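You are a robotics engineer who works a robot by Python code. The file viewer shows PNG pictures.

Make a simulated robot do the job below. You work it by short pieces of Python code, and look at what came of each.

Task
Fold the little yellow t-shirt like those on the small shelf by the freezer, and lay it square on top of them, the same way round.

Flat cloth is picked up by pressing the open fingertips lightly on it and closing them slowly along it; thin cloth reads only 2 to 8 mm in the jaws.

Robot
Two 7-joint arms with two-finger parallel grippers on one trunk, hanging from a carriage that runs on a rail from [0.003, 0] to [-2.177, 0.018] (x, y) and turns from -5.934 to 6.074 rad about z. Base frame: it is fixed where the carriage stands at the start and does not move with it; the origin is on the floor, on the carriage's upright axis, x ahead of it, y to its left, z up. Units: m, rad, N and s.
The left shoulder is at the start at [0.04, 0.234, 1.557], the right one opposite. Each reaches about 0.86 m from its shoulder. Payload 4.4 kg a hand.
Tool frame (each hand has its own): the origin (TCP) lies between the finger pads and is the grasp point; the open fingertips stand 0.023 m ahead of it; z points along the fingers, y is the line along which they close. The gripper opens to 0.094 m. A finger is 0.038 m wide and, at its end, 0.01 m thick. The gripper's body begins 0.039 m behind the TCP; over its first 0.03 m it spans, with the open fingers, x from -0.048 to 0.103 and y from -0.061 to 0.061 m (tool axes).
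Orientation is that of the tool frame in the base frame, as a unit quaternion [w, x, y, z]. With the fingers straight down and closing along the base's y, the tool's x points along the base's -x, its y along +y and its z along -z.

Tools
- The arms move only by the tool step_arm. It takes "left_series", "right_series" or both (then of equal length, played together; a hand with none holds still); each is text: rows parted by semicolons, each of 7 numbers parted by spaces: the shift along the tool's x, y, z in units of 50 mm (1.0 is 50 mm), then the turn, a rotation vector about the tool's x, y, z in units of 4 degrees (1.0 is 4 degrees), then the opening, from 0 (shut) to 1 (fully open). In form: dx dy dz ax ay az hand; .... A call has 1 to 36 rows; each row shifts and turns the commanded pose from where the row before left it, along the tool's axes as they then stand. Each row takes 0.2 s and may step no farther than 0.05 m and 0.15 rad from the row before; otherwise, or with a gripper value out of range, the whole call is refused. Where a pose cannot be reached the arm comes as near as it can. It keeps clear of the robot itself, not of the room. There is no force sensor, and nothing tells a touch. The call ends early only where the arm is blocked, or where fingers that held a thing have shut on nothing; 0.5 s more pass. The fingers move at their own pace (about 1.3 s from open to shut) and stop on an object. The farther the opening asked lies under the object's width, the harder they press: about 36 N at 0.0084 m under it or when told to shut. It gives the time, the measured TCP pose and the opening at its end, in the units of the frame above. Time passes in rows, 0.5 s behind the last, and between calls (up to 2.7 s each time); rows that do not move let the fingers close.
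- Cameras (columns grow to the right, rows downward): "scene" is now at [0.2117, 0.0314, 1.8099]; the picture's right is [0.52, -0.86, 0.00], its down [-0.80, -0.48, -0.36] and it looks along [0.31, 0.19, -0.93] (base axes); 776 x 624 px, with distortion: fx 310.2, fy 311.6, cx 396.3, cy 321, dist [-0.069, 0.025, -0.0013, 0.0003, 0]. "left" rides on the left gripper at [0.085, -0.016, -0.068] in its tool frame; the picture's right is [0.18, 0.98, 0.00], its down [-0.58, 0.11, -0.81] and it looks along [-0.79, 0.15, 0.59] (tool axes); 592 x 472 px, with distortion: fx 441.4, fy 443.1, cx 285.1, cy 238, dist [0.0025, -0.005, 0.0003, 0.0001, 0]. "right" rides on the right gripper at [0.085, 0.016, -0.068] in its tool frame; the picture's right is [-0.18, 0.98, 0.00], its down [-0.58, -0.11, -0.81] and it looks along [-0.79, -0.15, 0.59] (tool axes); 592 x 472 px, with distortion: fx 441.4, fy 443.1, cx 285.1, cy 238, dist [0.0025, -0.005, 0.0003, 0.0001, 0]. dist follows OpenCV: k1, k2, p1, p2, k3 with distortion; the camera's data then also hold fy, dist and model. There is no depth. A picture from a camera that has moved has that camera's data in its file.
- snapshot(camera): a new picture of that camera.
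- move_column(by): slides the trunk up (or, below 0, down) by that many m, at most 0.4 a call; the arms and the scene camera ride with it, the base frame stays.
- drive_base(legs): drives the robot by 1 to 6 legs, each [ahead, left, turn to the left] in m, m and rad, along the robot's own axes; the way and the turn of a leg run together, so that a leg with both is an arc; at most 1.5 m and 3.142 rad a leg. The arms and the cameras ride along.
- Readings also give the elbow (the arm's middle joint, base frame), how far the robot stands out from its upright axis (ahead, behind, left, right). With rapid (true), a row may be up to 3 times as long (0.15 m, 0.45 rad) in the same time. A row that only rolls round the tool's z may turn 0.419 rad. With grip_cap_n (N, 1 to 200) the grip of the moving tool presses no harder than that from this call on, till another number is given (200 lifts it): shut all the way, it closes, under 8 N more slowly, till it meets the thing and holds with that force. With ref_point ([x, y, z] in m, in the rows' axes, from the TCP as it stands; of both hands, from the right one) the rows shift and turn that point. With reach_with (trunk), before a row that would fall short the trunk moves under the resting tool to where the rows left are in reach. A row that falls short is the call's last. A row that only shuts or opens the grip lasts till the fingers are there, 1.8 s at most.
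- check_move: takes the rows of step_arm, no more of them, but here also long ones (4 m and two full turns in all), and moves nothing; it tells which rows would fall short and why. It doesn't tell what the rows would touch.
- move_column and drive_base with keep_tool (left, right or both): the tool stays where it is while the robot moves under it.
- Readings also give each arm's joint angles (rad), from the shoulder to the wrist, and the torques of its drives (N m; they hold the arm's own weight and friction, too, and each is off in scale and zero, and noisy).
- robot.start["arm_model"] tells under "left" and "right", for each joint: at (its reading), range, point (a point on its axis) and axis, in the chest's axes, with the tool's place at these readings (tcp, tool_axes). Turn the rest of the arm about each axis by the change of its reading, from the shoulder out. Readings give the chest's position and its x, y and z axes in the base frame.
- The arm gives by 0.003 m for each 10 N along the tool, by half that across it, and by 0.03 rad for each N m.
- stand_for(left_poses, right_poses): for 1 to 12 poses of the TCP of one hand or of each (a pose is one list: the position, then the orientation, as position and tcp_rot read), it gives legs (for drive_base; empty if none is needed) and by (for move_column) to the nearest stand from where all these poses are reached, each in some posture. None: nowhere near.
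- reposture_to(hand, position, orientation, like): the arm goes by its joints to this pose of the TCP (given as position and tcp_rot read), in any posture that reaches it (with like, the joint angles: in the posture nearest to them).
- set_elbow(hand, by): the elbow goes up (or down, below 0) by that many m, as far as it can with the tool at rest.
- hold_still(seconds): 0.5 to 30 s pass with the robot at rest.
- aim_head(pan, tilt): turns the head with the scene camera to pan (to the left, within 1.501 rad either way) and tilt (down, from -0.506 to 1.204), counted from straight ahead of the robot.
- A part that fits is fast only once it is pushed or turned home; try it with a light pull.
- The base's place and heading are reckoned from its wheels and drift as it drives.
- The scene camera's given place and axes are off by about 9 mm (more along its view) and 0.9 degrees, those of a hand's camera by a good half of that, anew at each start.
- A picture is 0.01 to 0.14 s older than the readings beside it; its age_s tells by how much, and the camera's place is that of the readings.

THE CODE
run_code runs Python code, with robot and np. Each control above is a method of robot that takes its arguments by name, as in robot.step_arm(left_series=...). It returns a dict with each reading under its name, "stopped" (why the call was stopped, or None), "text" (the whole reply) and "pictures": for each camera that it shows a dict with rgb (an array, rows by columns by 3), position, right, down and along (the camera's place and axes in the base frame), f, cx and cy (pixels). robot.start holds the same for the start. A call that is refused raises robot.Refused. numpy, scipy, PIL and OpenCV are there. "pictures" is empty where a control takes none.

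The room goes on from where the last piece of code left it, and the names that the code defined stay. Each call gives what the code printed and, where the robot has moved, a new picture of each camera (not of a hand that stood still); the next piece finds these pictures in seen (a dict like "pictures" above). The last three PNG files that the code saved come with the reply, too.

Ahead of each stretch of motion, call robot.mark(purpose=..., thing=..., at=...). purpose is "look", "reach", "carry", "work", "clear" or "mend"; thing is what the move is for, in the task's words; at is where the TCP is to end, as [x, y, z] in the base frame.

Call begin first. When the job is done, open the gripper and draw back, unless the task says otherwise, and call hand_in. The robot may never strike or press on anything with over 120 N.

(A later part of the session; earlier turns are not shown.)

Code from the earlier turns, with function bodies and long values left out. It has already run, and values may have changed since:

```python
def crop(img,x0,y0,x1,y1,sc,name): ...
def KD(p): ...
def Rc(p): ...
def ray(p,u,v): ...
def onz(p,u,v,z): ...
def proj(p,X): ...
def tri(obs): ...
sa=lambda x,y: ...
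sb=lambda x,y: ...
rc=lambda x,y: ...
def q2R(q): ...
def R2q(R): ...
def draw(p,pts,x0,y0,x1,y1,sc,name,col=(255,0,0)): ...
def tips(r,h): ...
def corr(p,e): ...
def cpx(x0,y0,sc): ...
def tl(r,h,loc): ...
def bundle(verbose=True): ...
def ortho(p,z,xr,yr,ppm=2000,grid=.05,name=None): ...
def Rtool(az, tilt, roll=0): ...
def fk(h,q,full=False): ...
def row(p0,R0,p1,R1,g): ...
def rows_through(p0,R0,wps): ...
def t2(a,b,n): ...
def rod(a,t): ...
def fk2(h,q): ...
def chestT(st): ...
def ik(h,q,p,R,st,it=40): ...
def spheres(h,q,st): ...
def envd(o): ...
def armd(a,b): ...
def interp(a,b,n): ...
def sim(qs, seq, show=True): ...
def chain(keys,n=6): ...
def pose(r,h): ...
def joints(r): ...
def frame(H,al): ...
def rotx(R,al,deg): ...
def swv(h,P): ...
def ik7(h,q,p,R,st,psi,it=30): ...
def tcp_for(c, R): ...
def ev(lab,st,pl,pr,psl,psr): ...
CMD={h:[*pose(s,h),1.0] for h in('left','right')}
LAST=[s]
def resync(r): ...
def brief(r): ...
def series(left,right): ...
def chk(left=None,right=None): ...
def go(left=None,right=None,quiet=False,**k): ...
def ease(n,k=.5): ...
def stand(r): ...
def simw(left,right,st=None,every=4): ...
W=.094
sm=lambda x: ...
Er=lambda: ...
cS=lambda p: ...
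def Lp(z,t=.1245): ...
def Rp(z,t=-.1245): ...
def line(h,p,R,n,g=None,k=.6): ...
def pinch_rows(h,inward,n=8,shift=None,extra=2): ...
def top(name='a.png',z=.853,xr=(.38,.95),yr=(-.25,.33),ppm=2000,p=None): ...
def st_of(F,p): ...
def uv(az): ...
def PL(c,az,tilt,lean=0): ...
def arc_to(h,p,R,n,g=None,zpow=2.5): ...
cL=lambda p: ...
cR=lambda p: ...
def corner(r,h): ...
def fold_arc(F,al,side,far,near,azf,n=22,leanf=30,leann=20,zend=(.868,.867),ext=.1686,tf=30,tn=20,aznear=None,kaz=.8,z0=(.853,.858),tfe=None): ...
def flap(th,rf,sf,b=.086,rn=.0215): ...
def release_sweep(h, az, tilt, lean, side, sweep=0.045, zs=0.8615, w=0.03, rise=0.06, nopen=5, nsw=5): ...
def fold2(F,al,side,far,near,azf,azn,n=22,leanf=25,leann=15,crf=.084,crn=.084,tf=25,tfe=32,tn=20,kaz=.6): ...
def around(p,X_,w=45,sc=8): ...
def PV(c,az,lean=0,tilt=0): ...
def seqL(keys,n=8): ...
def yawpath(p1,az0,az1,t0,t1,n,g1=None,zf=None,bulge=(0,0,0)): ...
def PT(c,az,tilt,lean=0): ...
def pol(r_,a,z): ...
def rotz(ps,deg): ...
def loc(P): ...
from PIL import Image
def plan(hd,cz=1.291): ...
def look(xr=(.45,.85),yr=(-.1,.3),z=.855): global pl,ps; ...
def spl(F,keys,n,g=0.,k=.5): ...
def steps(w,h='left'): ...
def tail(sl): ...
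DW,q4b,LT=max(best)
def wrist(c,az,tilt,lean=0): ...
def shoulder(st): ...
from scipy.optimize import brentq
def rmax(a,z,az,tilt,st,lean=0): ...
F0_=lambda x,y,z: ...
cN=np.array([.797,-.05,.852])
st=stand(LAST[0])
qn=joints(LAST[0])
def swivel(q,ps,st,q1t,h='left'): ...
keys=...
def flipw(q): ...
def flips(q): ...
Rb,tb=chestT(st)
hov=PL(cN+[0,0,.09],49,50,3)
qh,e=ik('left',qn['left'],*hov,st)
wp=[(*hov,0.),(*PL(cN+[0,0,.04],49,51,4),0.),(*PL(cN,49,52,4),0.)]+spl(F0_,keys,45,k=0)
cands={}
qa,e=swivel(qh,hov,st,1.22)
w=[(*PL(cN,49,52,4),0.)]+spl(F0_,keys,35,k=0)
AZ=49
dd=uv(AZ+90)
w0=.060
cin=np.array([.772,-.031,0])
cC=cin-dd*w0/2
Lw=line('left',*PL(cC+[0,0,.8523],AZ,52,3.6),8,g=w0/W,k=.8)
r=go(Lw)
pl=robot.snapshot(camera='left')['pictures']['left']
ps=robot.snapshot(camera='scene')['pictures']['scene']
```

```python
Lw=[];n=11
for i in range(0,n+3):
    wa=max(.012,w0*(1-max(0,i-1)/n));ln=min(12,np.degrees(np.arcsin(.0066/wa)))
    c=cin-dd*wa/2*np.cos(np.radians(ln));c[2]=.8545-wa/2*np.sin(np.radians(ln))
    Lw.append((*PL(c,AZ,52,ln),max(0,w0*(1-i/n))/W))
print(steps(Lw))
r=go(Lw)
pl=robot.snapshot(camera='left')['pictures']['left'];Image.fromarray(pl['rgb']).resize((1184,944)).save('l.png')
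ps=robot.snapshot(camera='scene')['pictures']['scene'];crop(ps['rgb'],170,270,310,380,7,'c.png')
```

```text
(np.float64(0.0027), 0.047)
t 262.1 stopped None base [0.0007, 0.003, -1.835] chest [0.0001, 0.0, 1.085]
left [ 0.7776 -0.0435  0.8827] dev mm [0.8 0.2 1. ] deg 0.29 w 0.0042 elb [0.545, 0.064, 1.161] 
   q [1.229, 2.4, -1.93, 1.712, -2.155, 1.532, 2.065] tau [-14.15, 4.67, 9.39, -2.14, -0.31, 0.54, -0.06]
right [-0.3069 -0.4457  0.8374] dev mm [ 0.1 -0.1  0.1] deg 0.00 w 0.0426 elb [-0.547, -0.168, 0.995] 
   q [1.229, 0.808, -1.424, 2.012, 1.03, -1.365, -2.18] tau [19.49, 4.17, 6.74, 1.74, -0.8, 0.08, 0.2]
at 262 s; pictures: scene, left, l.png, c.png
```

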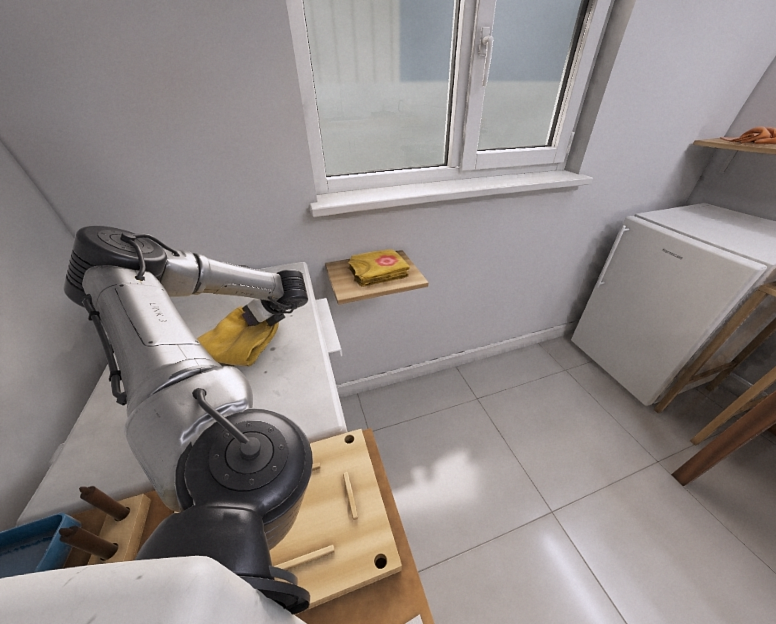

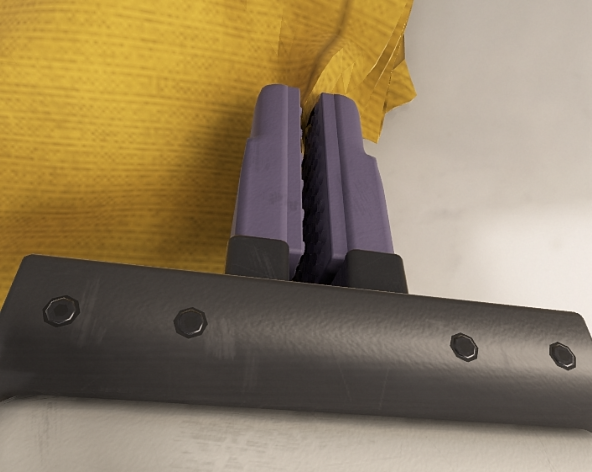

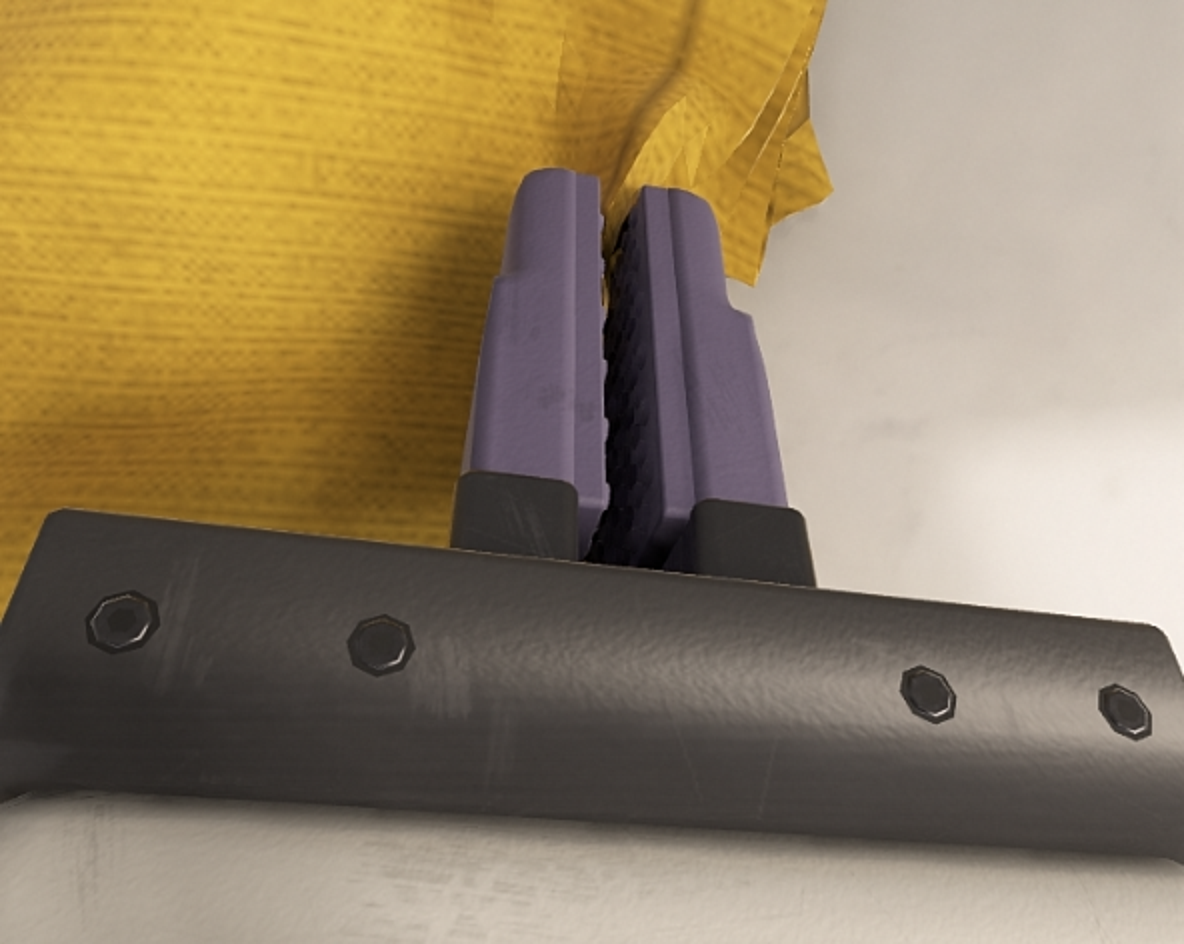

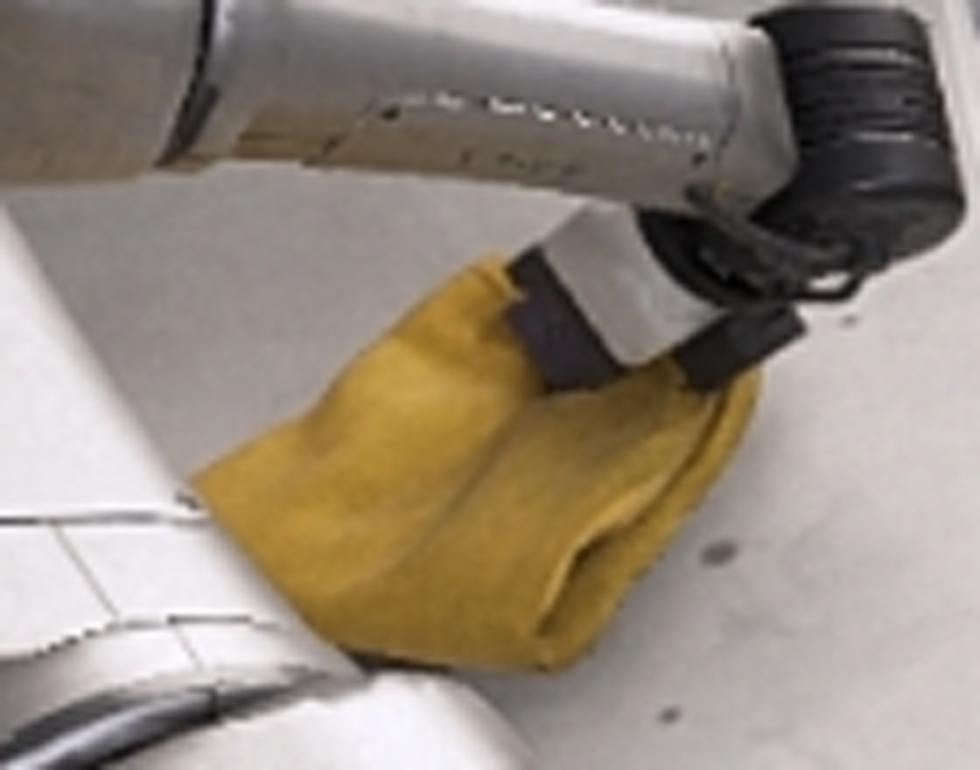

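```python
c0=CMD['left'][0]+CMD['left'][1]@np.array([-.019,0,.023]);print(c0)
k1=[(*c0,49,52,12),(*c0+[-.002,.001,.02],49,53,8),(*c0+[-.004,.002,.055],49,56,2)]
Lw=spl(F0_,k1,6)
robot.mark(purpose='carry',thing='folded yellow t-shirt',at=[1.0,-.415,.90])
r=go(Lw)
pl=robot.snapshot(camera='left')['pictures']['left'];Image.fromarray(pl['rgb']).resize((1184,944)).save('l.png')
ps=robot.snapshot(camera='scene')['pictures']['scene'];crop(ps['rgb'],170,260,310,380,7,'c.png')
```

```text
[ 0.7764 -0.0349  0.8533]
t 263.8 stopped None base [0.0008, 0.003, -1.835] chest [-0.0, -0.0001, 1.0855]
left [ 0.7684 -0.0402  0.9378] dev mm [ 0.8 -0.3  1. ] deg 0.28 w 0.0042 elb [0.522, 0.089, 1.193] 
   q [1.157, 2.51, -1.815, 1.852, -2.232, 1.543, 2.185] tau [-15.42, 5.43, 10.32, -2.82, -0.5, 0.74, -0.04]
right [-0.307  -0.4457  0.8373] dev mm [ 0.  -0.1  0. ] deg 0.00 w 0.0426 elb [-0.547, -0.168, 0.995] 
   q [1.227, 0.808, -1.424, 2.012, 1.028, -1.365, -2.18] tau [19.59, 4.24, 7.03, 1.63, -0.77, 0.08, 0.19]
at 264 s; pictures: scene, left, l.png, c.png
```

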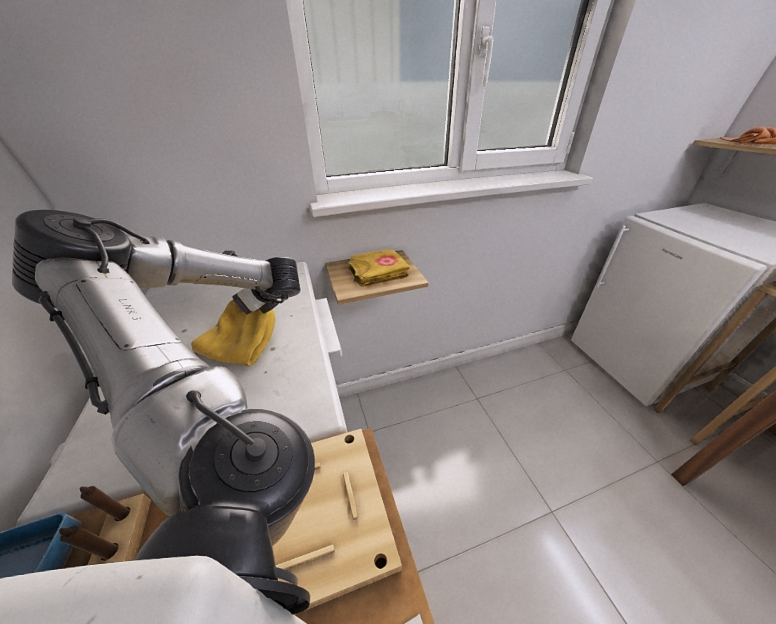

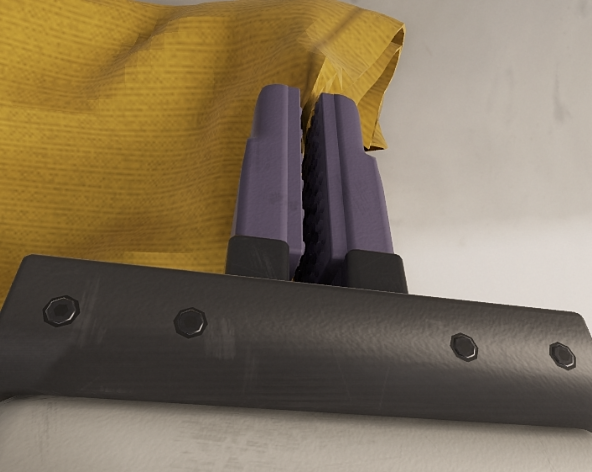

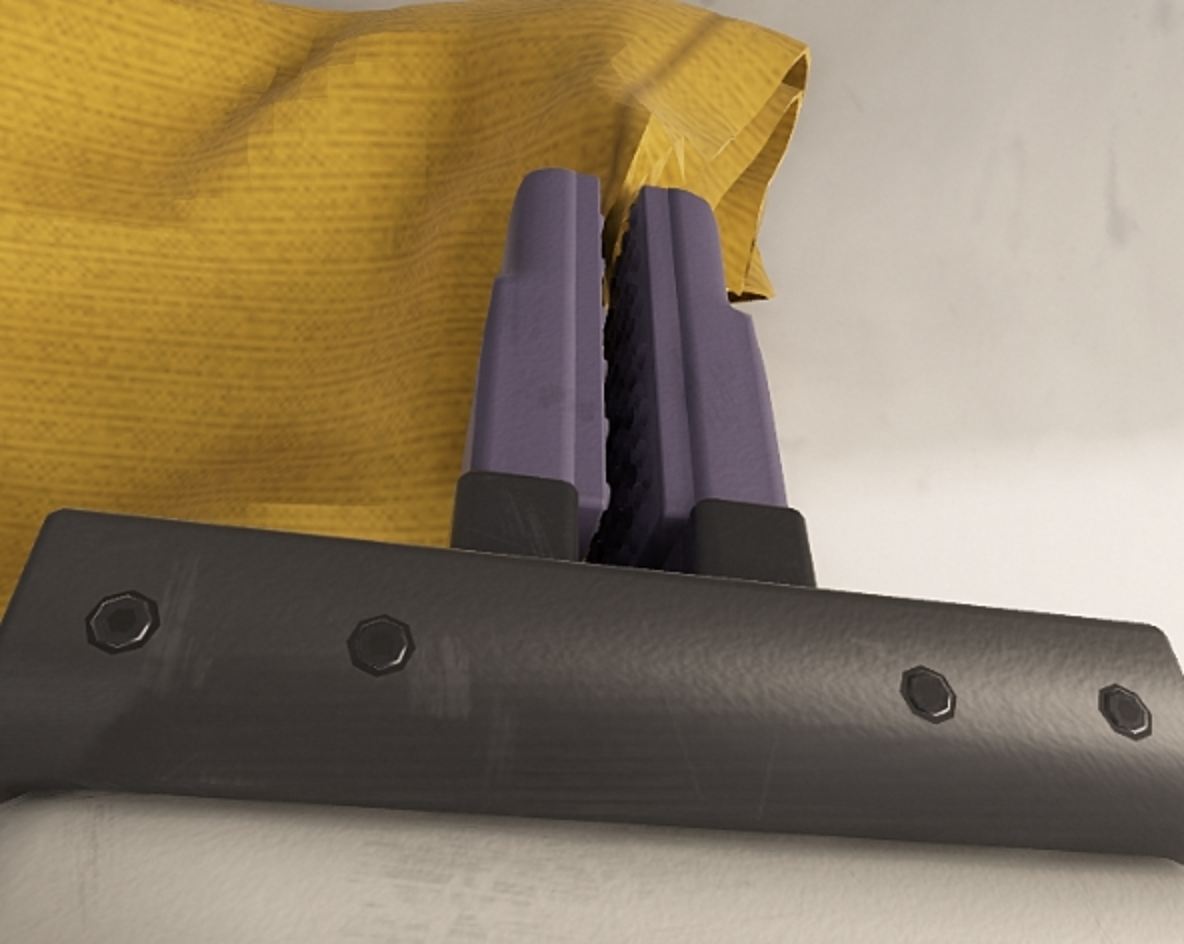

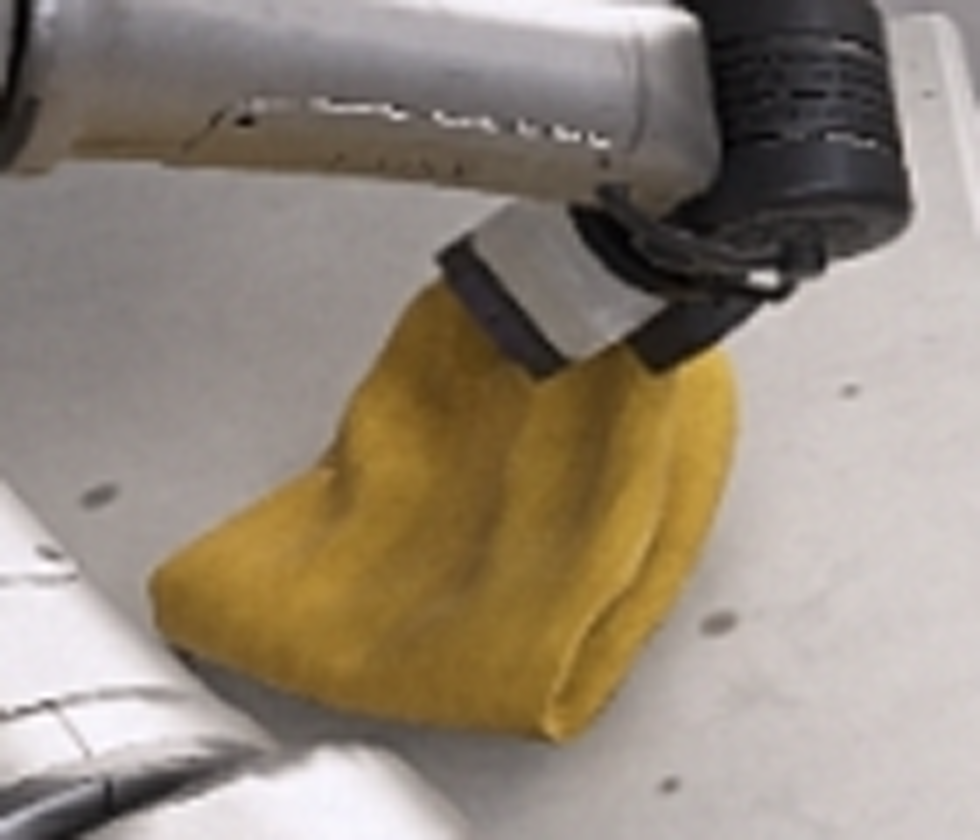

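```python
Lc_=cL(pl)
print('old neck point on lid would be at',proj(Lc_,[[.8528,-.0227,.853],[.835,-.015,.856],[.79,-.045,.851],[.80,-.09,.853]]))
for z in(.853,.87,.885,.90): print(z,onz(Lc_,387,148,z).round(3),onz(cS(ps),170+738/7,260+400/7,z).round(3))
im=pl['rgb'][0:260,250:450];Image.fromarray(im).resize((1000,1300),Image.LANCZOS).save('l.png')
```

```text
old neck point on lid would be at [[393.5955  93.9202]
 [356.0132  98.0038]
 [311.4306 208.086 ]
 [384.3957 276.2993]]
0.853 [ 0.835 -0.042  0.853] [ 0.792 -0.096  0.853]
0.87 [ 0.828 -0.042  0.87 ] [ 0.768 -0.099  0.87 ]
0.885 [ 0.821 -0.042  0.885] [ 0.747 -0.102  0.885]
0.9 [ 0.815 -0.042  0.9  ] [ 0.726 -0.105  0.9  ]
at 264 s; pictures: l.png
```

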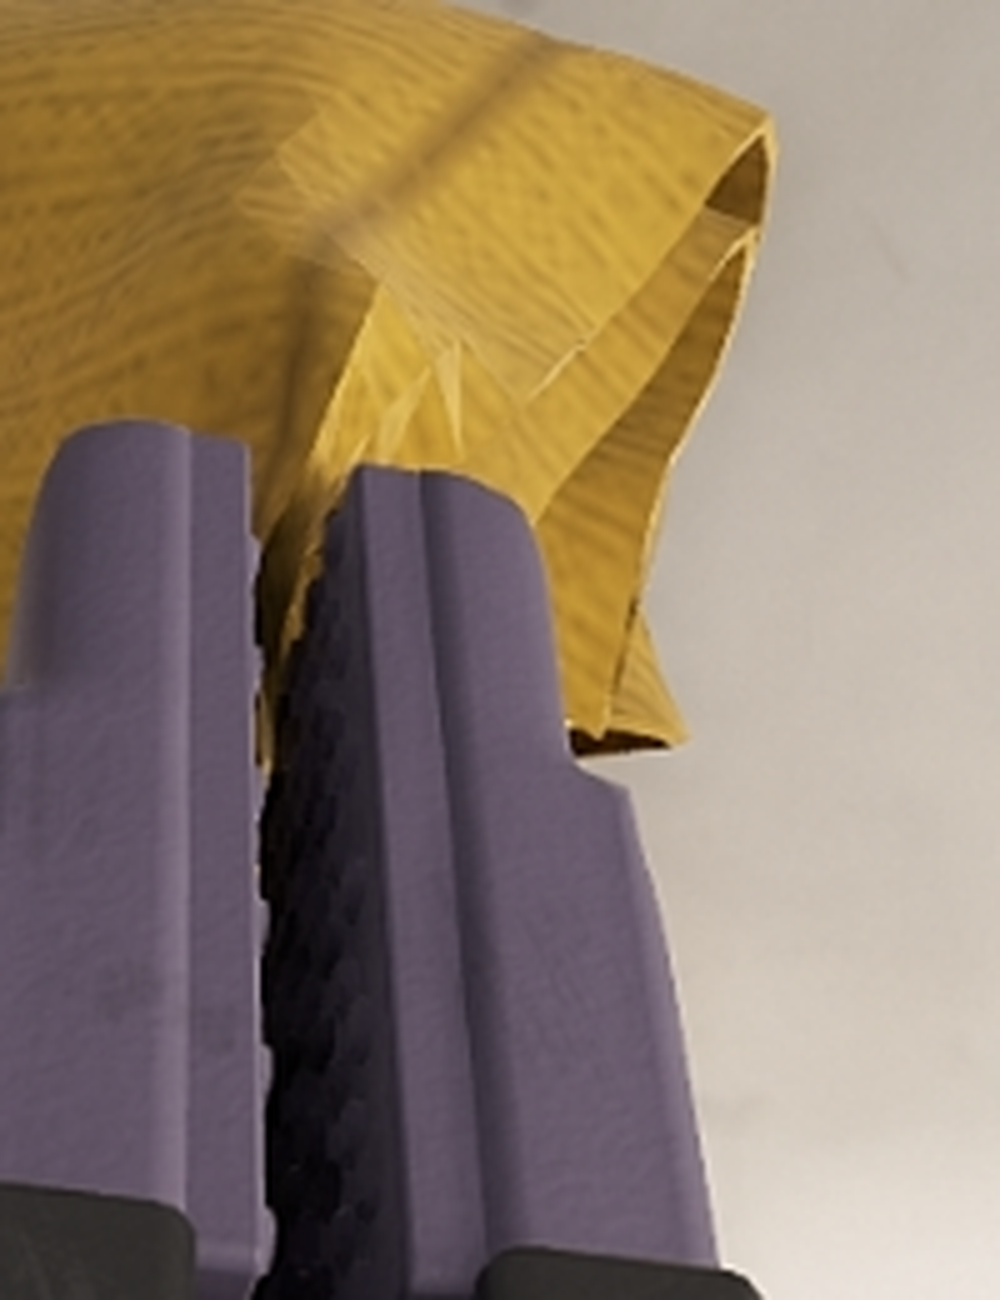

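```python
c1=CMD['left'][0]+CMD['left'][1]@np.array([-.019,0,.023])
k2=[(*c1,49,56,2),(.782,-.042,.96,48,59,0),(.805,-.058,1.02,44,61,0)]
Lw=spl(F0_,k2,10,k=.7);print(steps(Lw));t=chk(Lw)
robot.mark(purpose='carry',thing='folded yellow t-shirt',at=[1.0,-.415,.90])
if 'every row' in t:
    r=go(Lw)
    pl=robot.snapshot(camera='left')['pictures']['left'];Image.fromarray(pl['rgb']).resize((1184,944)).save('l.png')
    ps=robot.snapshot(camera='scene')['pictures']['scene'];crop(ps['rgb'],180,220,320,350,7,'c.png')
```

```text
(np.float64(0.0163), 0.018)
check: every row is in reach
t 266.3 stopped None base [0.0007, 0.003, -1.835] chest [-0.0001, -0.0002, 1.0849]
left [ 0.7975 -0.0666  1.0482] dev mm [ 0.3 -1.   0.4] deg 0.19 w 0.0042 elb [0.508, 0.078, 1.239] 
   q [1.018, 2.55, -1.567, 1.799, -2.204, 1.552, 2.011] tau [-14.51, 7.21, 10.26, -4.22, -0.73, 0.47, -0.01]
right [-0.307  -0.4458  0.8375] dev mm [ 0.  -0.2  0.2] deg 0.00 w 0.0426 elb [-0.547, -0.168, 0.995] 
   q [1.229, 0.808, -1.424, 2.012, 1.03, -1.365, -2.18] tau [19.95, 4.41, 7.11, 2.03, -0.76, 0.08, 0.22]
at 267 s; pictures: scene, left, l.png, c.png
```

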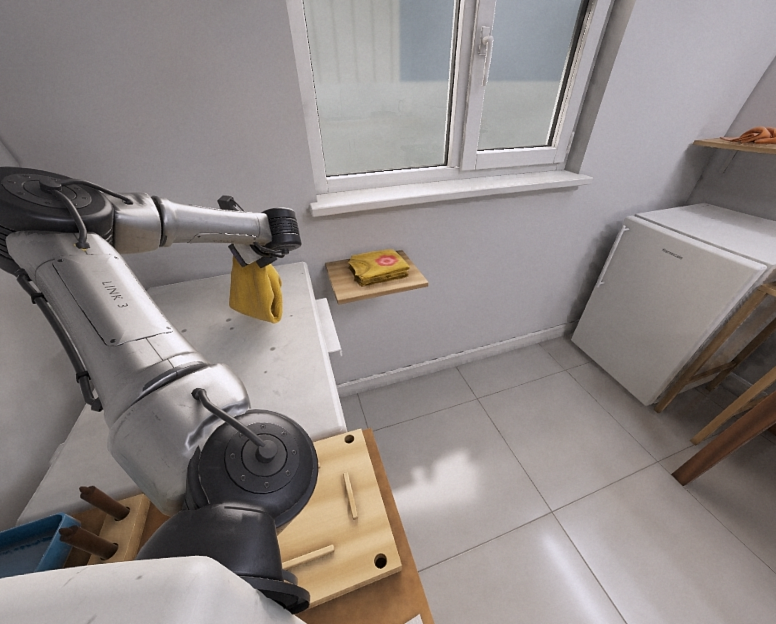

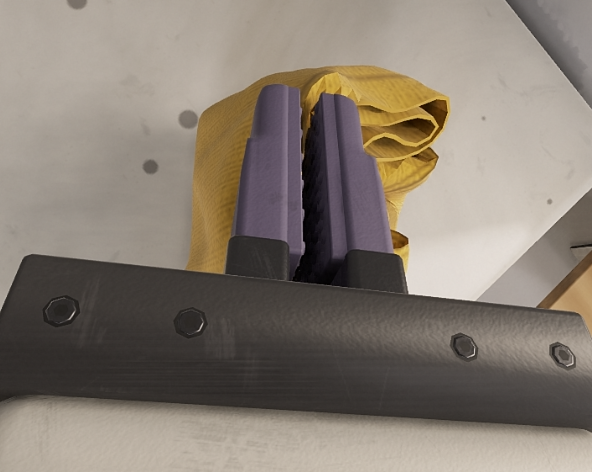

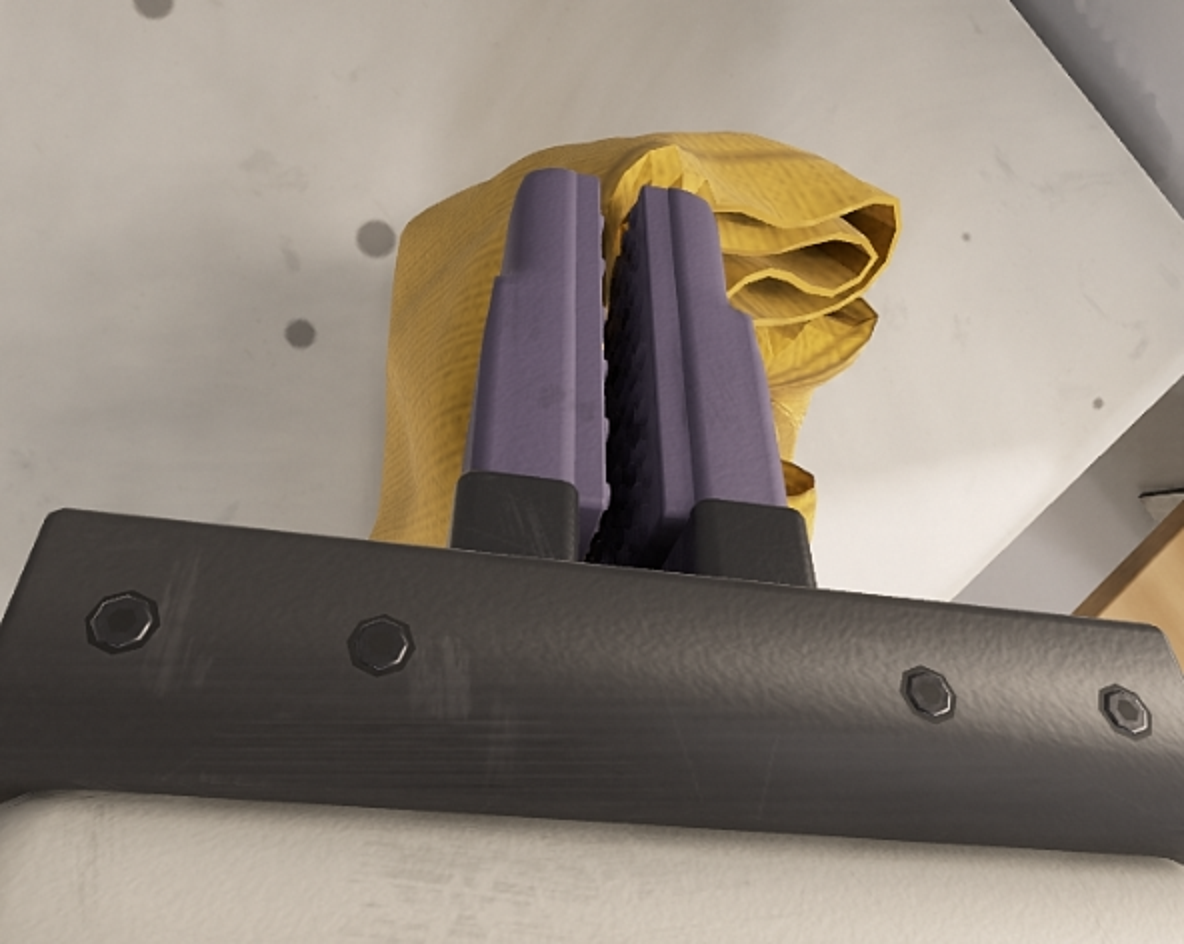

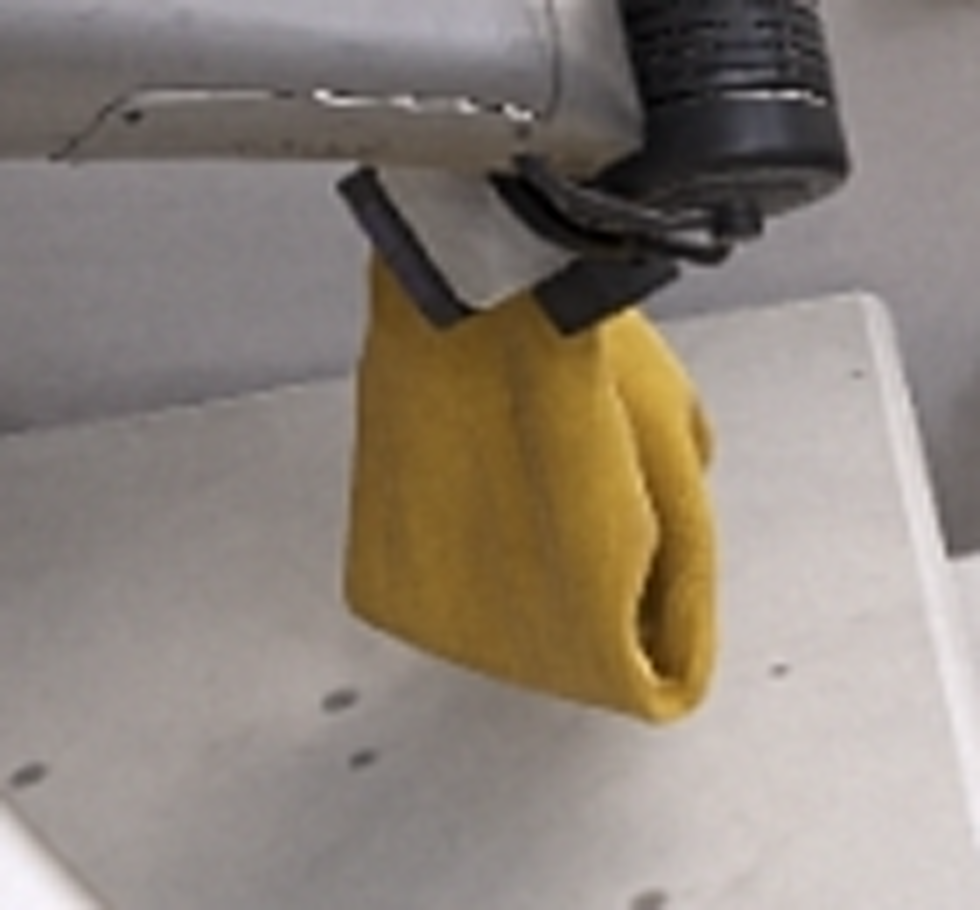

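```python
def hang(az,far_s,far_h,near_s,cp):
    cc=corner(LAST[0],'left');hd_=uv(az);lf_=uv(az+90);loc=lambda P:np.round([(P-cc)@hd_,(P-cc)@lf_,(P-cc)[2]],3)
    Sx=cS(ps);Lx=cL(pl)
    if far_h is not None:
        Pf,e=tri([(Sx,*cp(*far_s)),(Lx,*far_h)]);print('far',Pf.round(3),loc(Pf),np.round(e,4))
    for n,a in(('far',far_s),('near',near_s)):
        o,d=ray(Sx,*cp(*a));print(n,[loc(o+d*((cc+lf_*off-o)@lf_)/(d@lf_)).tolist() for off in(-.02,-.01,0,.01,.02,.03)])
hang(44,(349,603),(203,112),(668,722),cpx(180,220,7))
```

```text
far [0.833 0.016 0.892] [ 0.072  0.035 -0.128] [0.002 0.002]
far [[0.167, -0.02, -0.194], [0.149, -0.01, -0.182], [0.131, -0.0, -0.17], [0.113, 0.01, -0.158], [0.095, 0.02, -0.145], [0.077, 0.03, -0.133]]
near [[-0.022, -0.02, -0.194], [-0.036, -0.01, -0.182], [-0.049, 0.0, -0.17], [-0.063, 0.01, -0.157], [-0.077, 0.02, -0.145], [-0.091, 0.03, -0.133]]
at 267 s; pictures: none, as the robot has not moved
```

```python
c1=CMD['left'][0]+CMD['left'][1]@np.array([-.019,0,.023])
k3=[(*c1,44,61,0),(.865,-.17,1.03,18,62,0),(.908,-.36,1.032,-6,63,0),(.933,-.50,1.025,-16,67,-4),(.947,-.555,1.008,-18,75,-10)]
Lw=spl(F0_,k3,28,k=.85);print(steps(Lw));simw(Lw,None,every=9);t=chk(Lw)
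robot.mark(purpose='carry',thing='folded yellow t-shirt',at=[1.0,-.415,.90])
if 'every row' in t:
    r=go(Lw)
    pl=robot.snapshot(camera='left')['pictures']['left'];Image.fromarray(pl['rgb']).resize((1184,944)).save('l.png')
    ps=robot.snapshot(camera='scene')['pictures']['scene'];crop(ps['rgb'],320,180,460,320,7,'c.png')
```

```text
(np.float64(0.028), 0.068)
0       err 0.000 0.000 arms 0.345 L table 0.123 R table 0.033 elb [0.51 0.08 1.24] [-0.55 -0.17  1.  ] [ 1.   2.5 -1.6  1.8 -2.2  1.5  2. ] [ 1.2  0.8 -1.4  2.   1.  -1.4 -2.2]
9       err 0.000 0.000 arms 0.345 L table 0.123 R table 0.033 elb [0.54 0.03 1.22] [-0.55 -0.17  1.  ] [ 1.   2.4 -1.5  1.6 -2.3  1.2  1.7] [ 1.2  0.8 -1.4  2.   1.  -1.4 -2.2]
18      err 0.000 0.000 arms 0.345 L table 0.123 R table 0.033 elb [ 0.58 -0.13  1.15] [-0.55 -0.17  1.  ] [ 0.9  1.9 -1.2  1.1 -2.4  0.9  1.4] [ 1.2  0.8 -1.4  2.   1.  -1.4 -2.2]
27      err 0.000 0.000 arms 0.345 L table 0.117 R table 0.033 elb [ 0.56 -0.26  1.07] [-0.55 -0.17  1.  ] [ 1.   1.5 -0.9  0.6 -2.8  0.6  1.3] [ 1.2  0.8 -1.4  2.   1.  -1.4 -2.2]
worst [0.0002 0.    ] [0.3447 0.1167 0.033 ]
check: every row is in reach
t 275.4 stopped None base [0.0007, 0.0029, -1.835] chest [-0.0001, 0.0001, 1.0849]
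left [ 0.9305 -0.5467  1.0306] dev mm [-1.4 -1.1 -1.3] deg 0.34 w 0.0039 elb [0.557, -0.256, 1.069] 
   q [0.969, 1.477, -0.841, 0.559, -2.77, 0.602, 1.3] tau [9.65, 11.56, 6.88, 1.67, -0.46, -0.65, -0.03]
right [-0.3071 -0.4456  0.8374] dev mm [-0.1  0.   0.1] deg 0.00 w 0.0426 elb [-0.547, -0.168, 0.995] 
   q [1.229, 0.808, -1.424, 2.012, 1.03, -1.365, -2.178] tau [19.43, 4.55, 6.84, 1.29, -0.75, 0.06, 0.21]
at 276 s; pictures: scene, left, l.png, c.png
```

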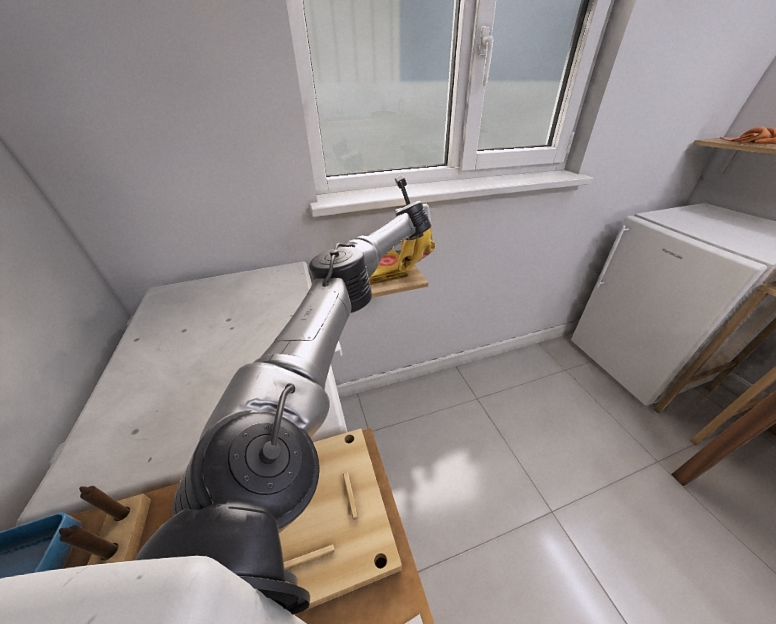

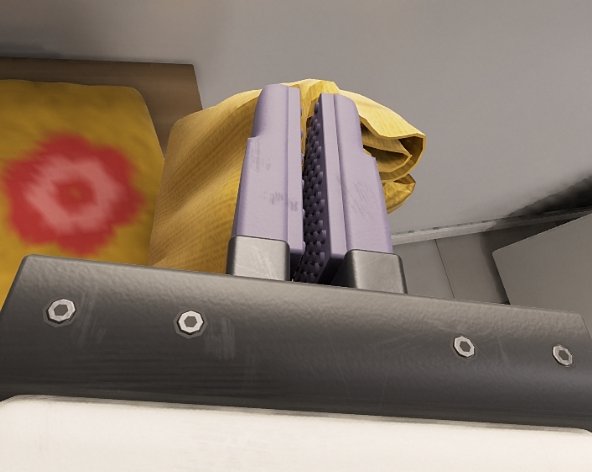

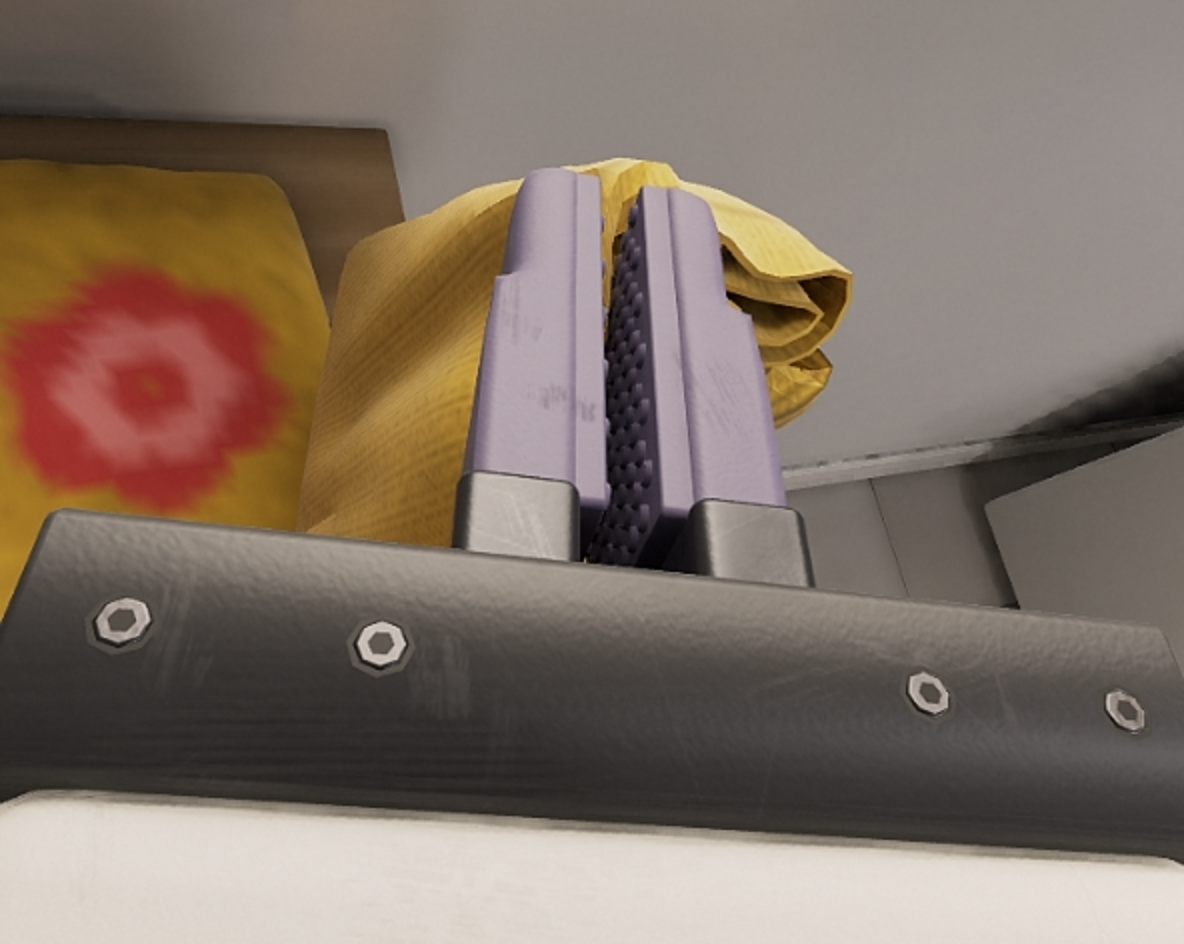

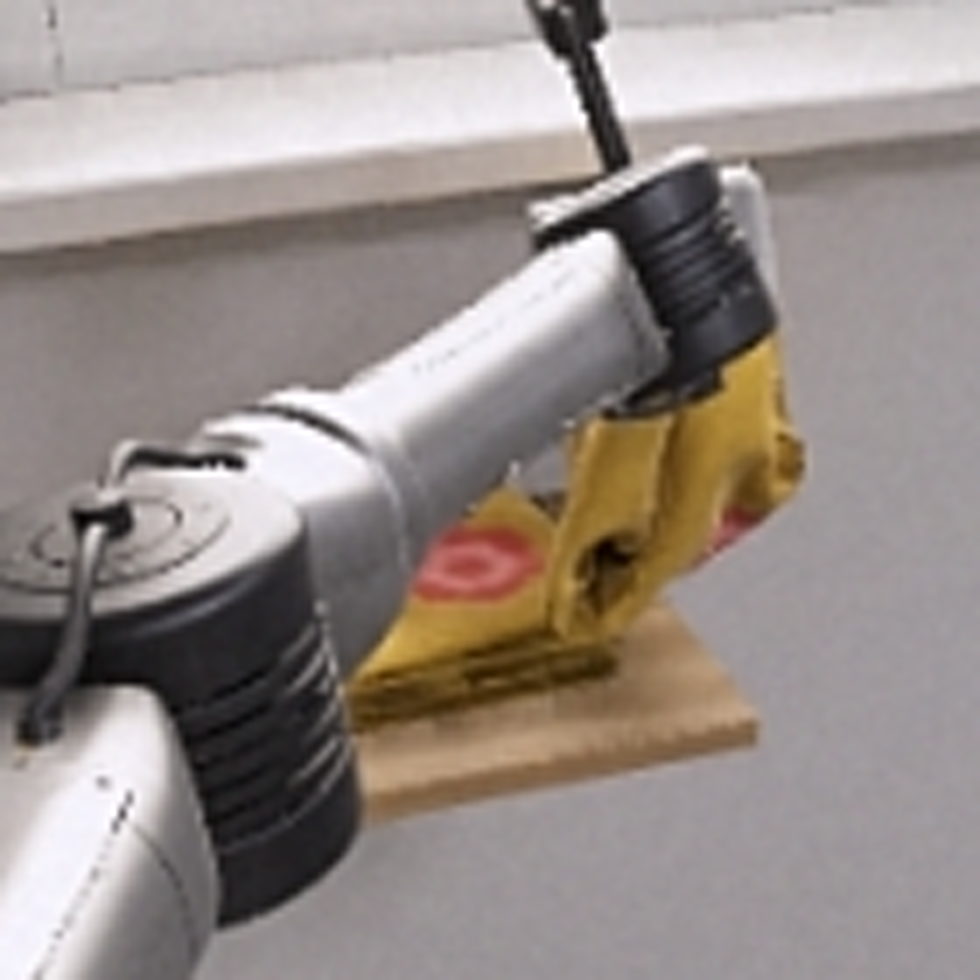

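```python
Sx=cS(ps);Lx=cL(pl);cp=cpx(320,180,7);cc=corner(LAST[0],'left');print('clamp',cc.round(4))
def atdist(p,u,v,c,D):
    o,d=ray(p,u,v);d=d/np.linalg.norm(d);b=(c-o)@d;h2=D*D-((c-o)@(c-o)-b*b)
    return [(o+d*(b+sg*np.sqrt(max(h2,0)))).round(3) for sg in(-1,1)]
print('far',atdist(Lx,177,122,cc,.151)[1])
for D in(.155,.163,.17): print('near',D,atdist(Sx,*cp(590,637),cc,D))
for n,a in(('flower',(73,193)),('farfold',(138,89)),('foldmid',(164,160)),('faredge',(5,80))): print(n,onz(Lx,*a,.829).round(4),onz(Lx,*a,.822).round(4))
print('flower tri',tri([(Lx,73,193),(Sx,*cp(470,566))]))
print('shelf FR',onz(Lx,193,64,.793))
print('shoulder bulge',atdist(Sx,*cp(795,470),cc,.09),atdist(Sx,*cp(795,470),cc,.11))
```

```text
clamp [ 0.9456 -0.5559  1.0066]
far [ 1.044 -0.553  0.892]
near 0.155 [array([ 0.878, -0.505,  0.866]), array([ 0.878, -0.505,  0.866])]
near 0.163 [array([ 0.878, -0.505,  0.866]), array([ 0.878, -0.505,  0.866])]
near 0.17 [array([ 0.842, -0.491,  0.888]), array([ 0.914, -0.519,  0.844])]
flower [ 1.031 -0.49   0.829] [ 1.0342 -0.4898  0.822 ]
farfold [ 1.1128 -0.5436  0.829 ] [ 1.1179 -0.5446  0.822 ]
foldmid [ 1.0519 -0.5531  0.829 ] [ 1.0556 -0.5544  0.822 ]
faredge [ 1.119  -0.4564  0.829 ] [ 1.1242 -0.4554  0.822 ]
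flower tri (array([ 1.0292, -0.4925,  0.83  ]), [0.0027044812395063764, 0.002704481239506325])
shelf FR [ 1.1665 -0.6014  0.793 ]
shoulder bulge [array([ 0.88 , -0.606,  0.931]), array([ 0.88 , -0.606,  0.931])] [array([ 0.88 , -0.606,  0.931]), array([ 0.88 , -0.606,  0.931])]
at 276 s; pictures: none, as the robot has not moved
```

```python
st=stand(LAST[0]);base=np.array([*LAST[0]['robot x, y, heading'][:2],0])
def rmax2(a,z,az,tilt,lean=0): return brentq(lambda r_:np.linalg.norm(wrist(pol(r_,a,z),az,tilt,lean)-shoulder(st)-base)-DW,.9,1.3)
print([round(rmax2(-31.8,.995,az,t_,-10),4) for az in(-22,-27,-32) for t_ in(85,90,95)])
c1=CMD['left'][0]+CMD['left'][1]@np.array([-.019,0,.023])
for mg in(.001,.002,.003,.004,.006):
    rr_=rmax2(-31.8,.997,-26,90,-10)-mg
    k4=[(*c1,-18,75,-10),(*pol(rr_,-31.8,.997),-26,90,-10)]
    Lw=spl(F0_,k4,9,k=.9);print(mg,rr_);t=chk(Lw)
    if 'every row' in t: break
simw(Lw,None,every=4)
robot.mark(purpose='carry',thing='folded yellow t-shirt',at=[1.0,-.415,.90])
if 'every row' in t:
    r=go(Lw)
    pl=robot.snapshot(camera='left')['pictures']['left'];Image.fromarray(pl['rgb']).resize((1184,944)).save('l.png')
    ps=robot.snapshot(camera='scene')['pictures']['scene'];crop(ps['rgb'],360,200,460,300,10,'c.png')
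```

```text
[1.1143, 1.1145, 1.1129, 1.117, 1.1175, 1.1162, 1.1178, 1.1186, 1.1177]
0.001 1.1162093826470791
check: every row is in reach
0       err 0.000 0.000 arms 0.345 L table 0.116 R table 0.033 elb [ 0.56 -0.26  1.07] [-0.55 -0.17  1.  ] [ 1.   1.5 -0.8  0.6 -2.8  0.6  1.3] [ 1.2  0.8 -1.4  2.   1.  -1.4 -2.2]
4       err 0.000 0.000 arms 0.345 L table 0.123 R table 0.033 elb [ 0.55 -0.27  1.08] [-0.55 -0.17  1.  ] [ 1.8  1.4 -2.3  0.5 -2.8  0.4  1.9] [ 1.2  0.8 -1.4  2.   1.  -1.4 -2.2]
8       err 0.002 0.000 arms 0.345 L table 0.106 R table 0.033 elb [ 0.52 -0.31  1.05] [-0.55 -0.17  1.  ] [ 1.5  1.3 -2.5  0.2 -2.8  0.3  2.5] [ 1.2  0.8 -1.4  2.   1.  -1.4 -2.2]
worst [0.0025 0.    ] [0.3447 0.1059 0.033 ]
t 279.5 stopped None base [0.0007, 0.0029, -1.835] chest [-0.0, 0.0002, 1.0857]
left [ 0.9301 -0.5749  1.0158] dev mm [0.7 0.2 0.1] deg 1.61 w 0.0039 elb [0.531, -0.304, 1.071] 
   q [1.67, 1.314, -2.559, 0.328, -2.875, 0.344, 2.382] tau [12.82, -1.9, 3.14, -8.39, -0.22, 0.82, -0.11]
right [-0.307  -0.4454  0.8373] dev mm [0.  0.2 0. ] deg 0.00 w 0.0426 elb [-0.548, -0.168, 0.996] 
   q [1.23, 0.808, -1.428, 2.012, 1.028, -1.361, -2.178] tau [19.28, 4.07, 6.96, 1.91, -0.78, 0.1, 0.2]
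at 280 s; pictures: scene, left, l.png, c.png
```

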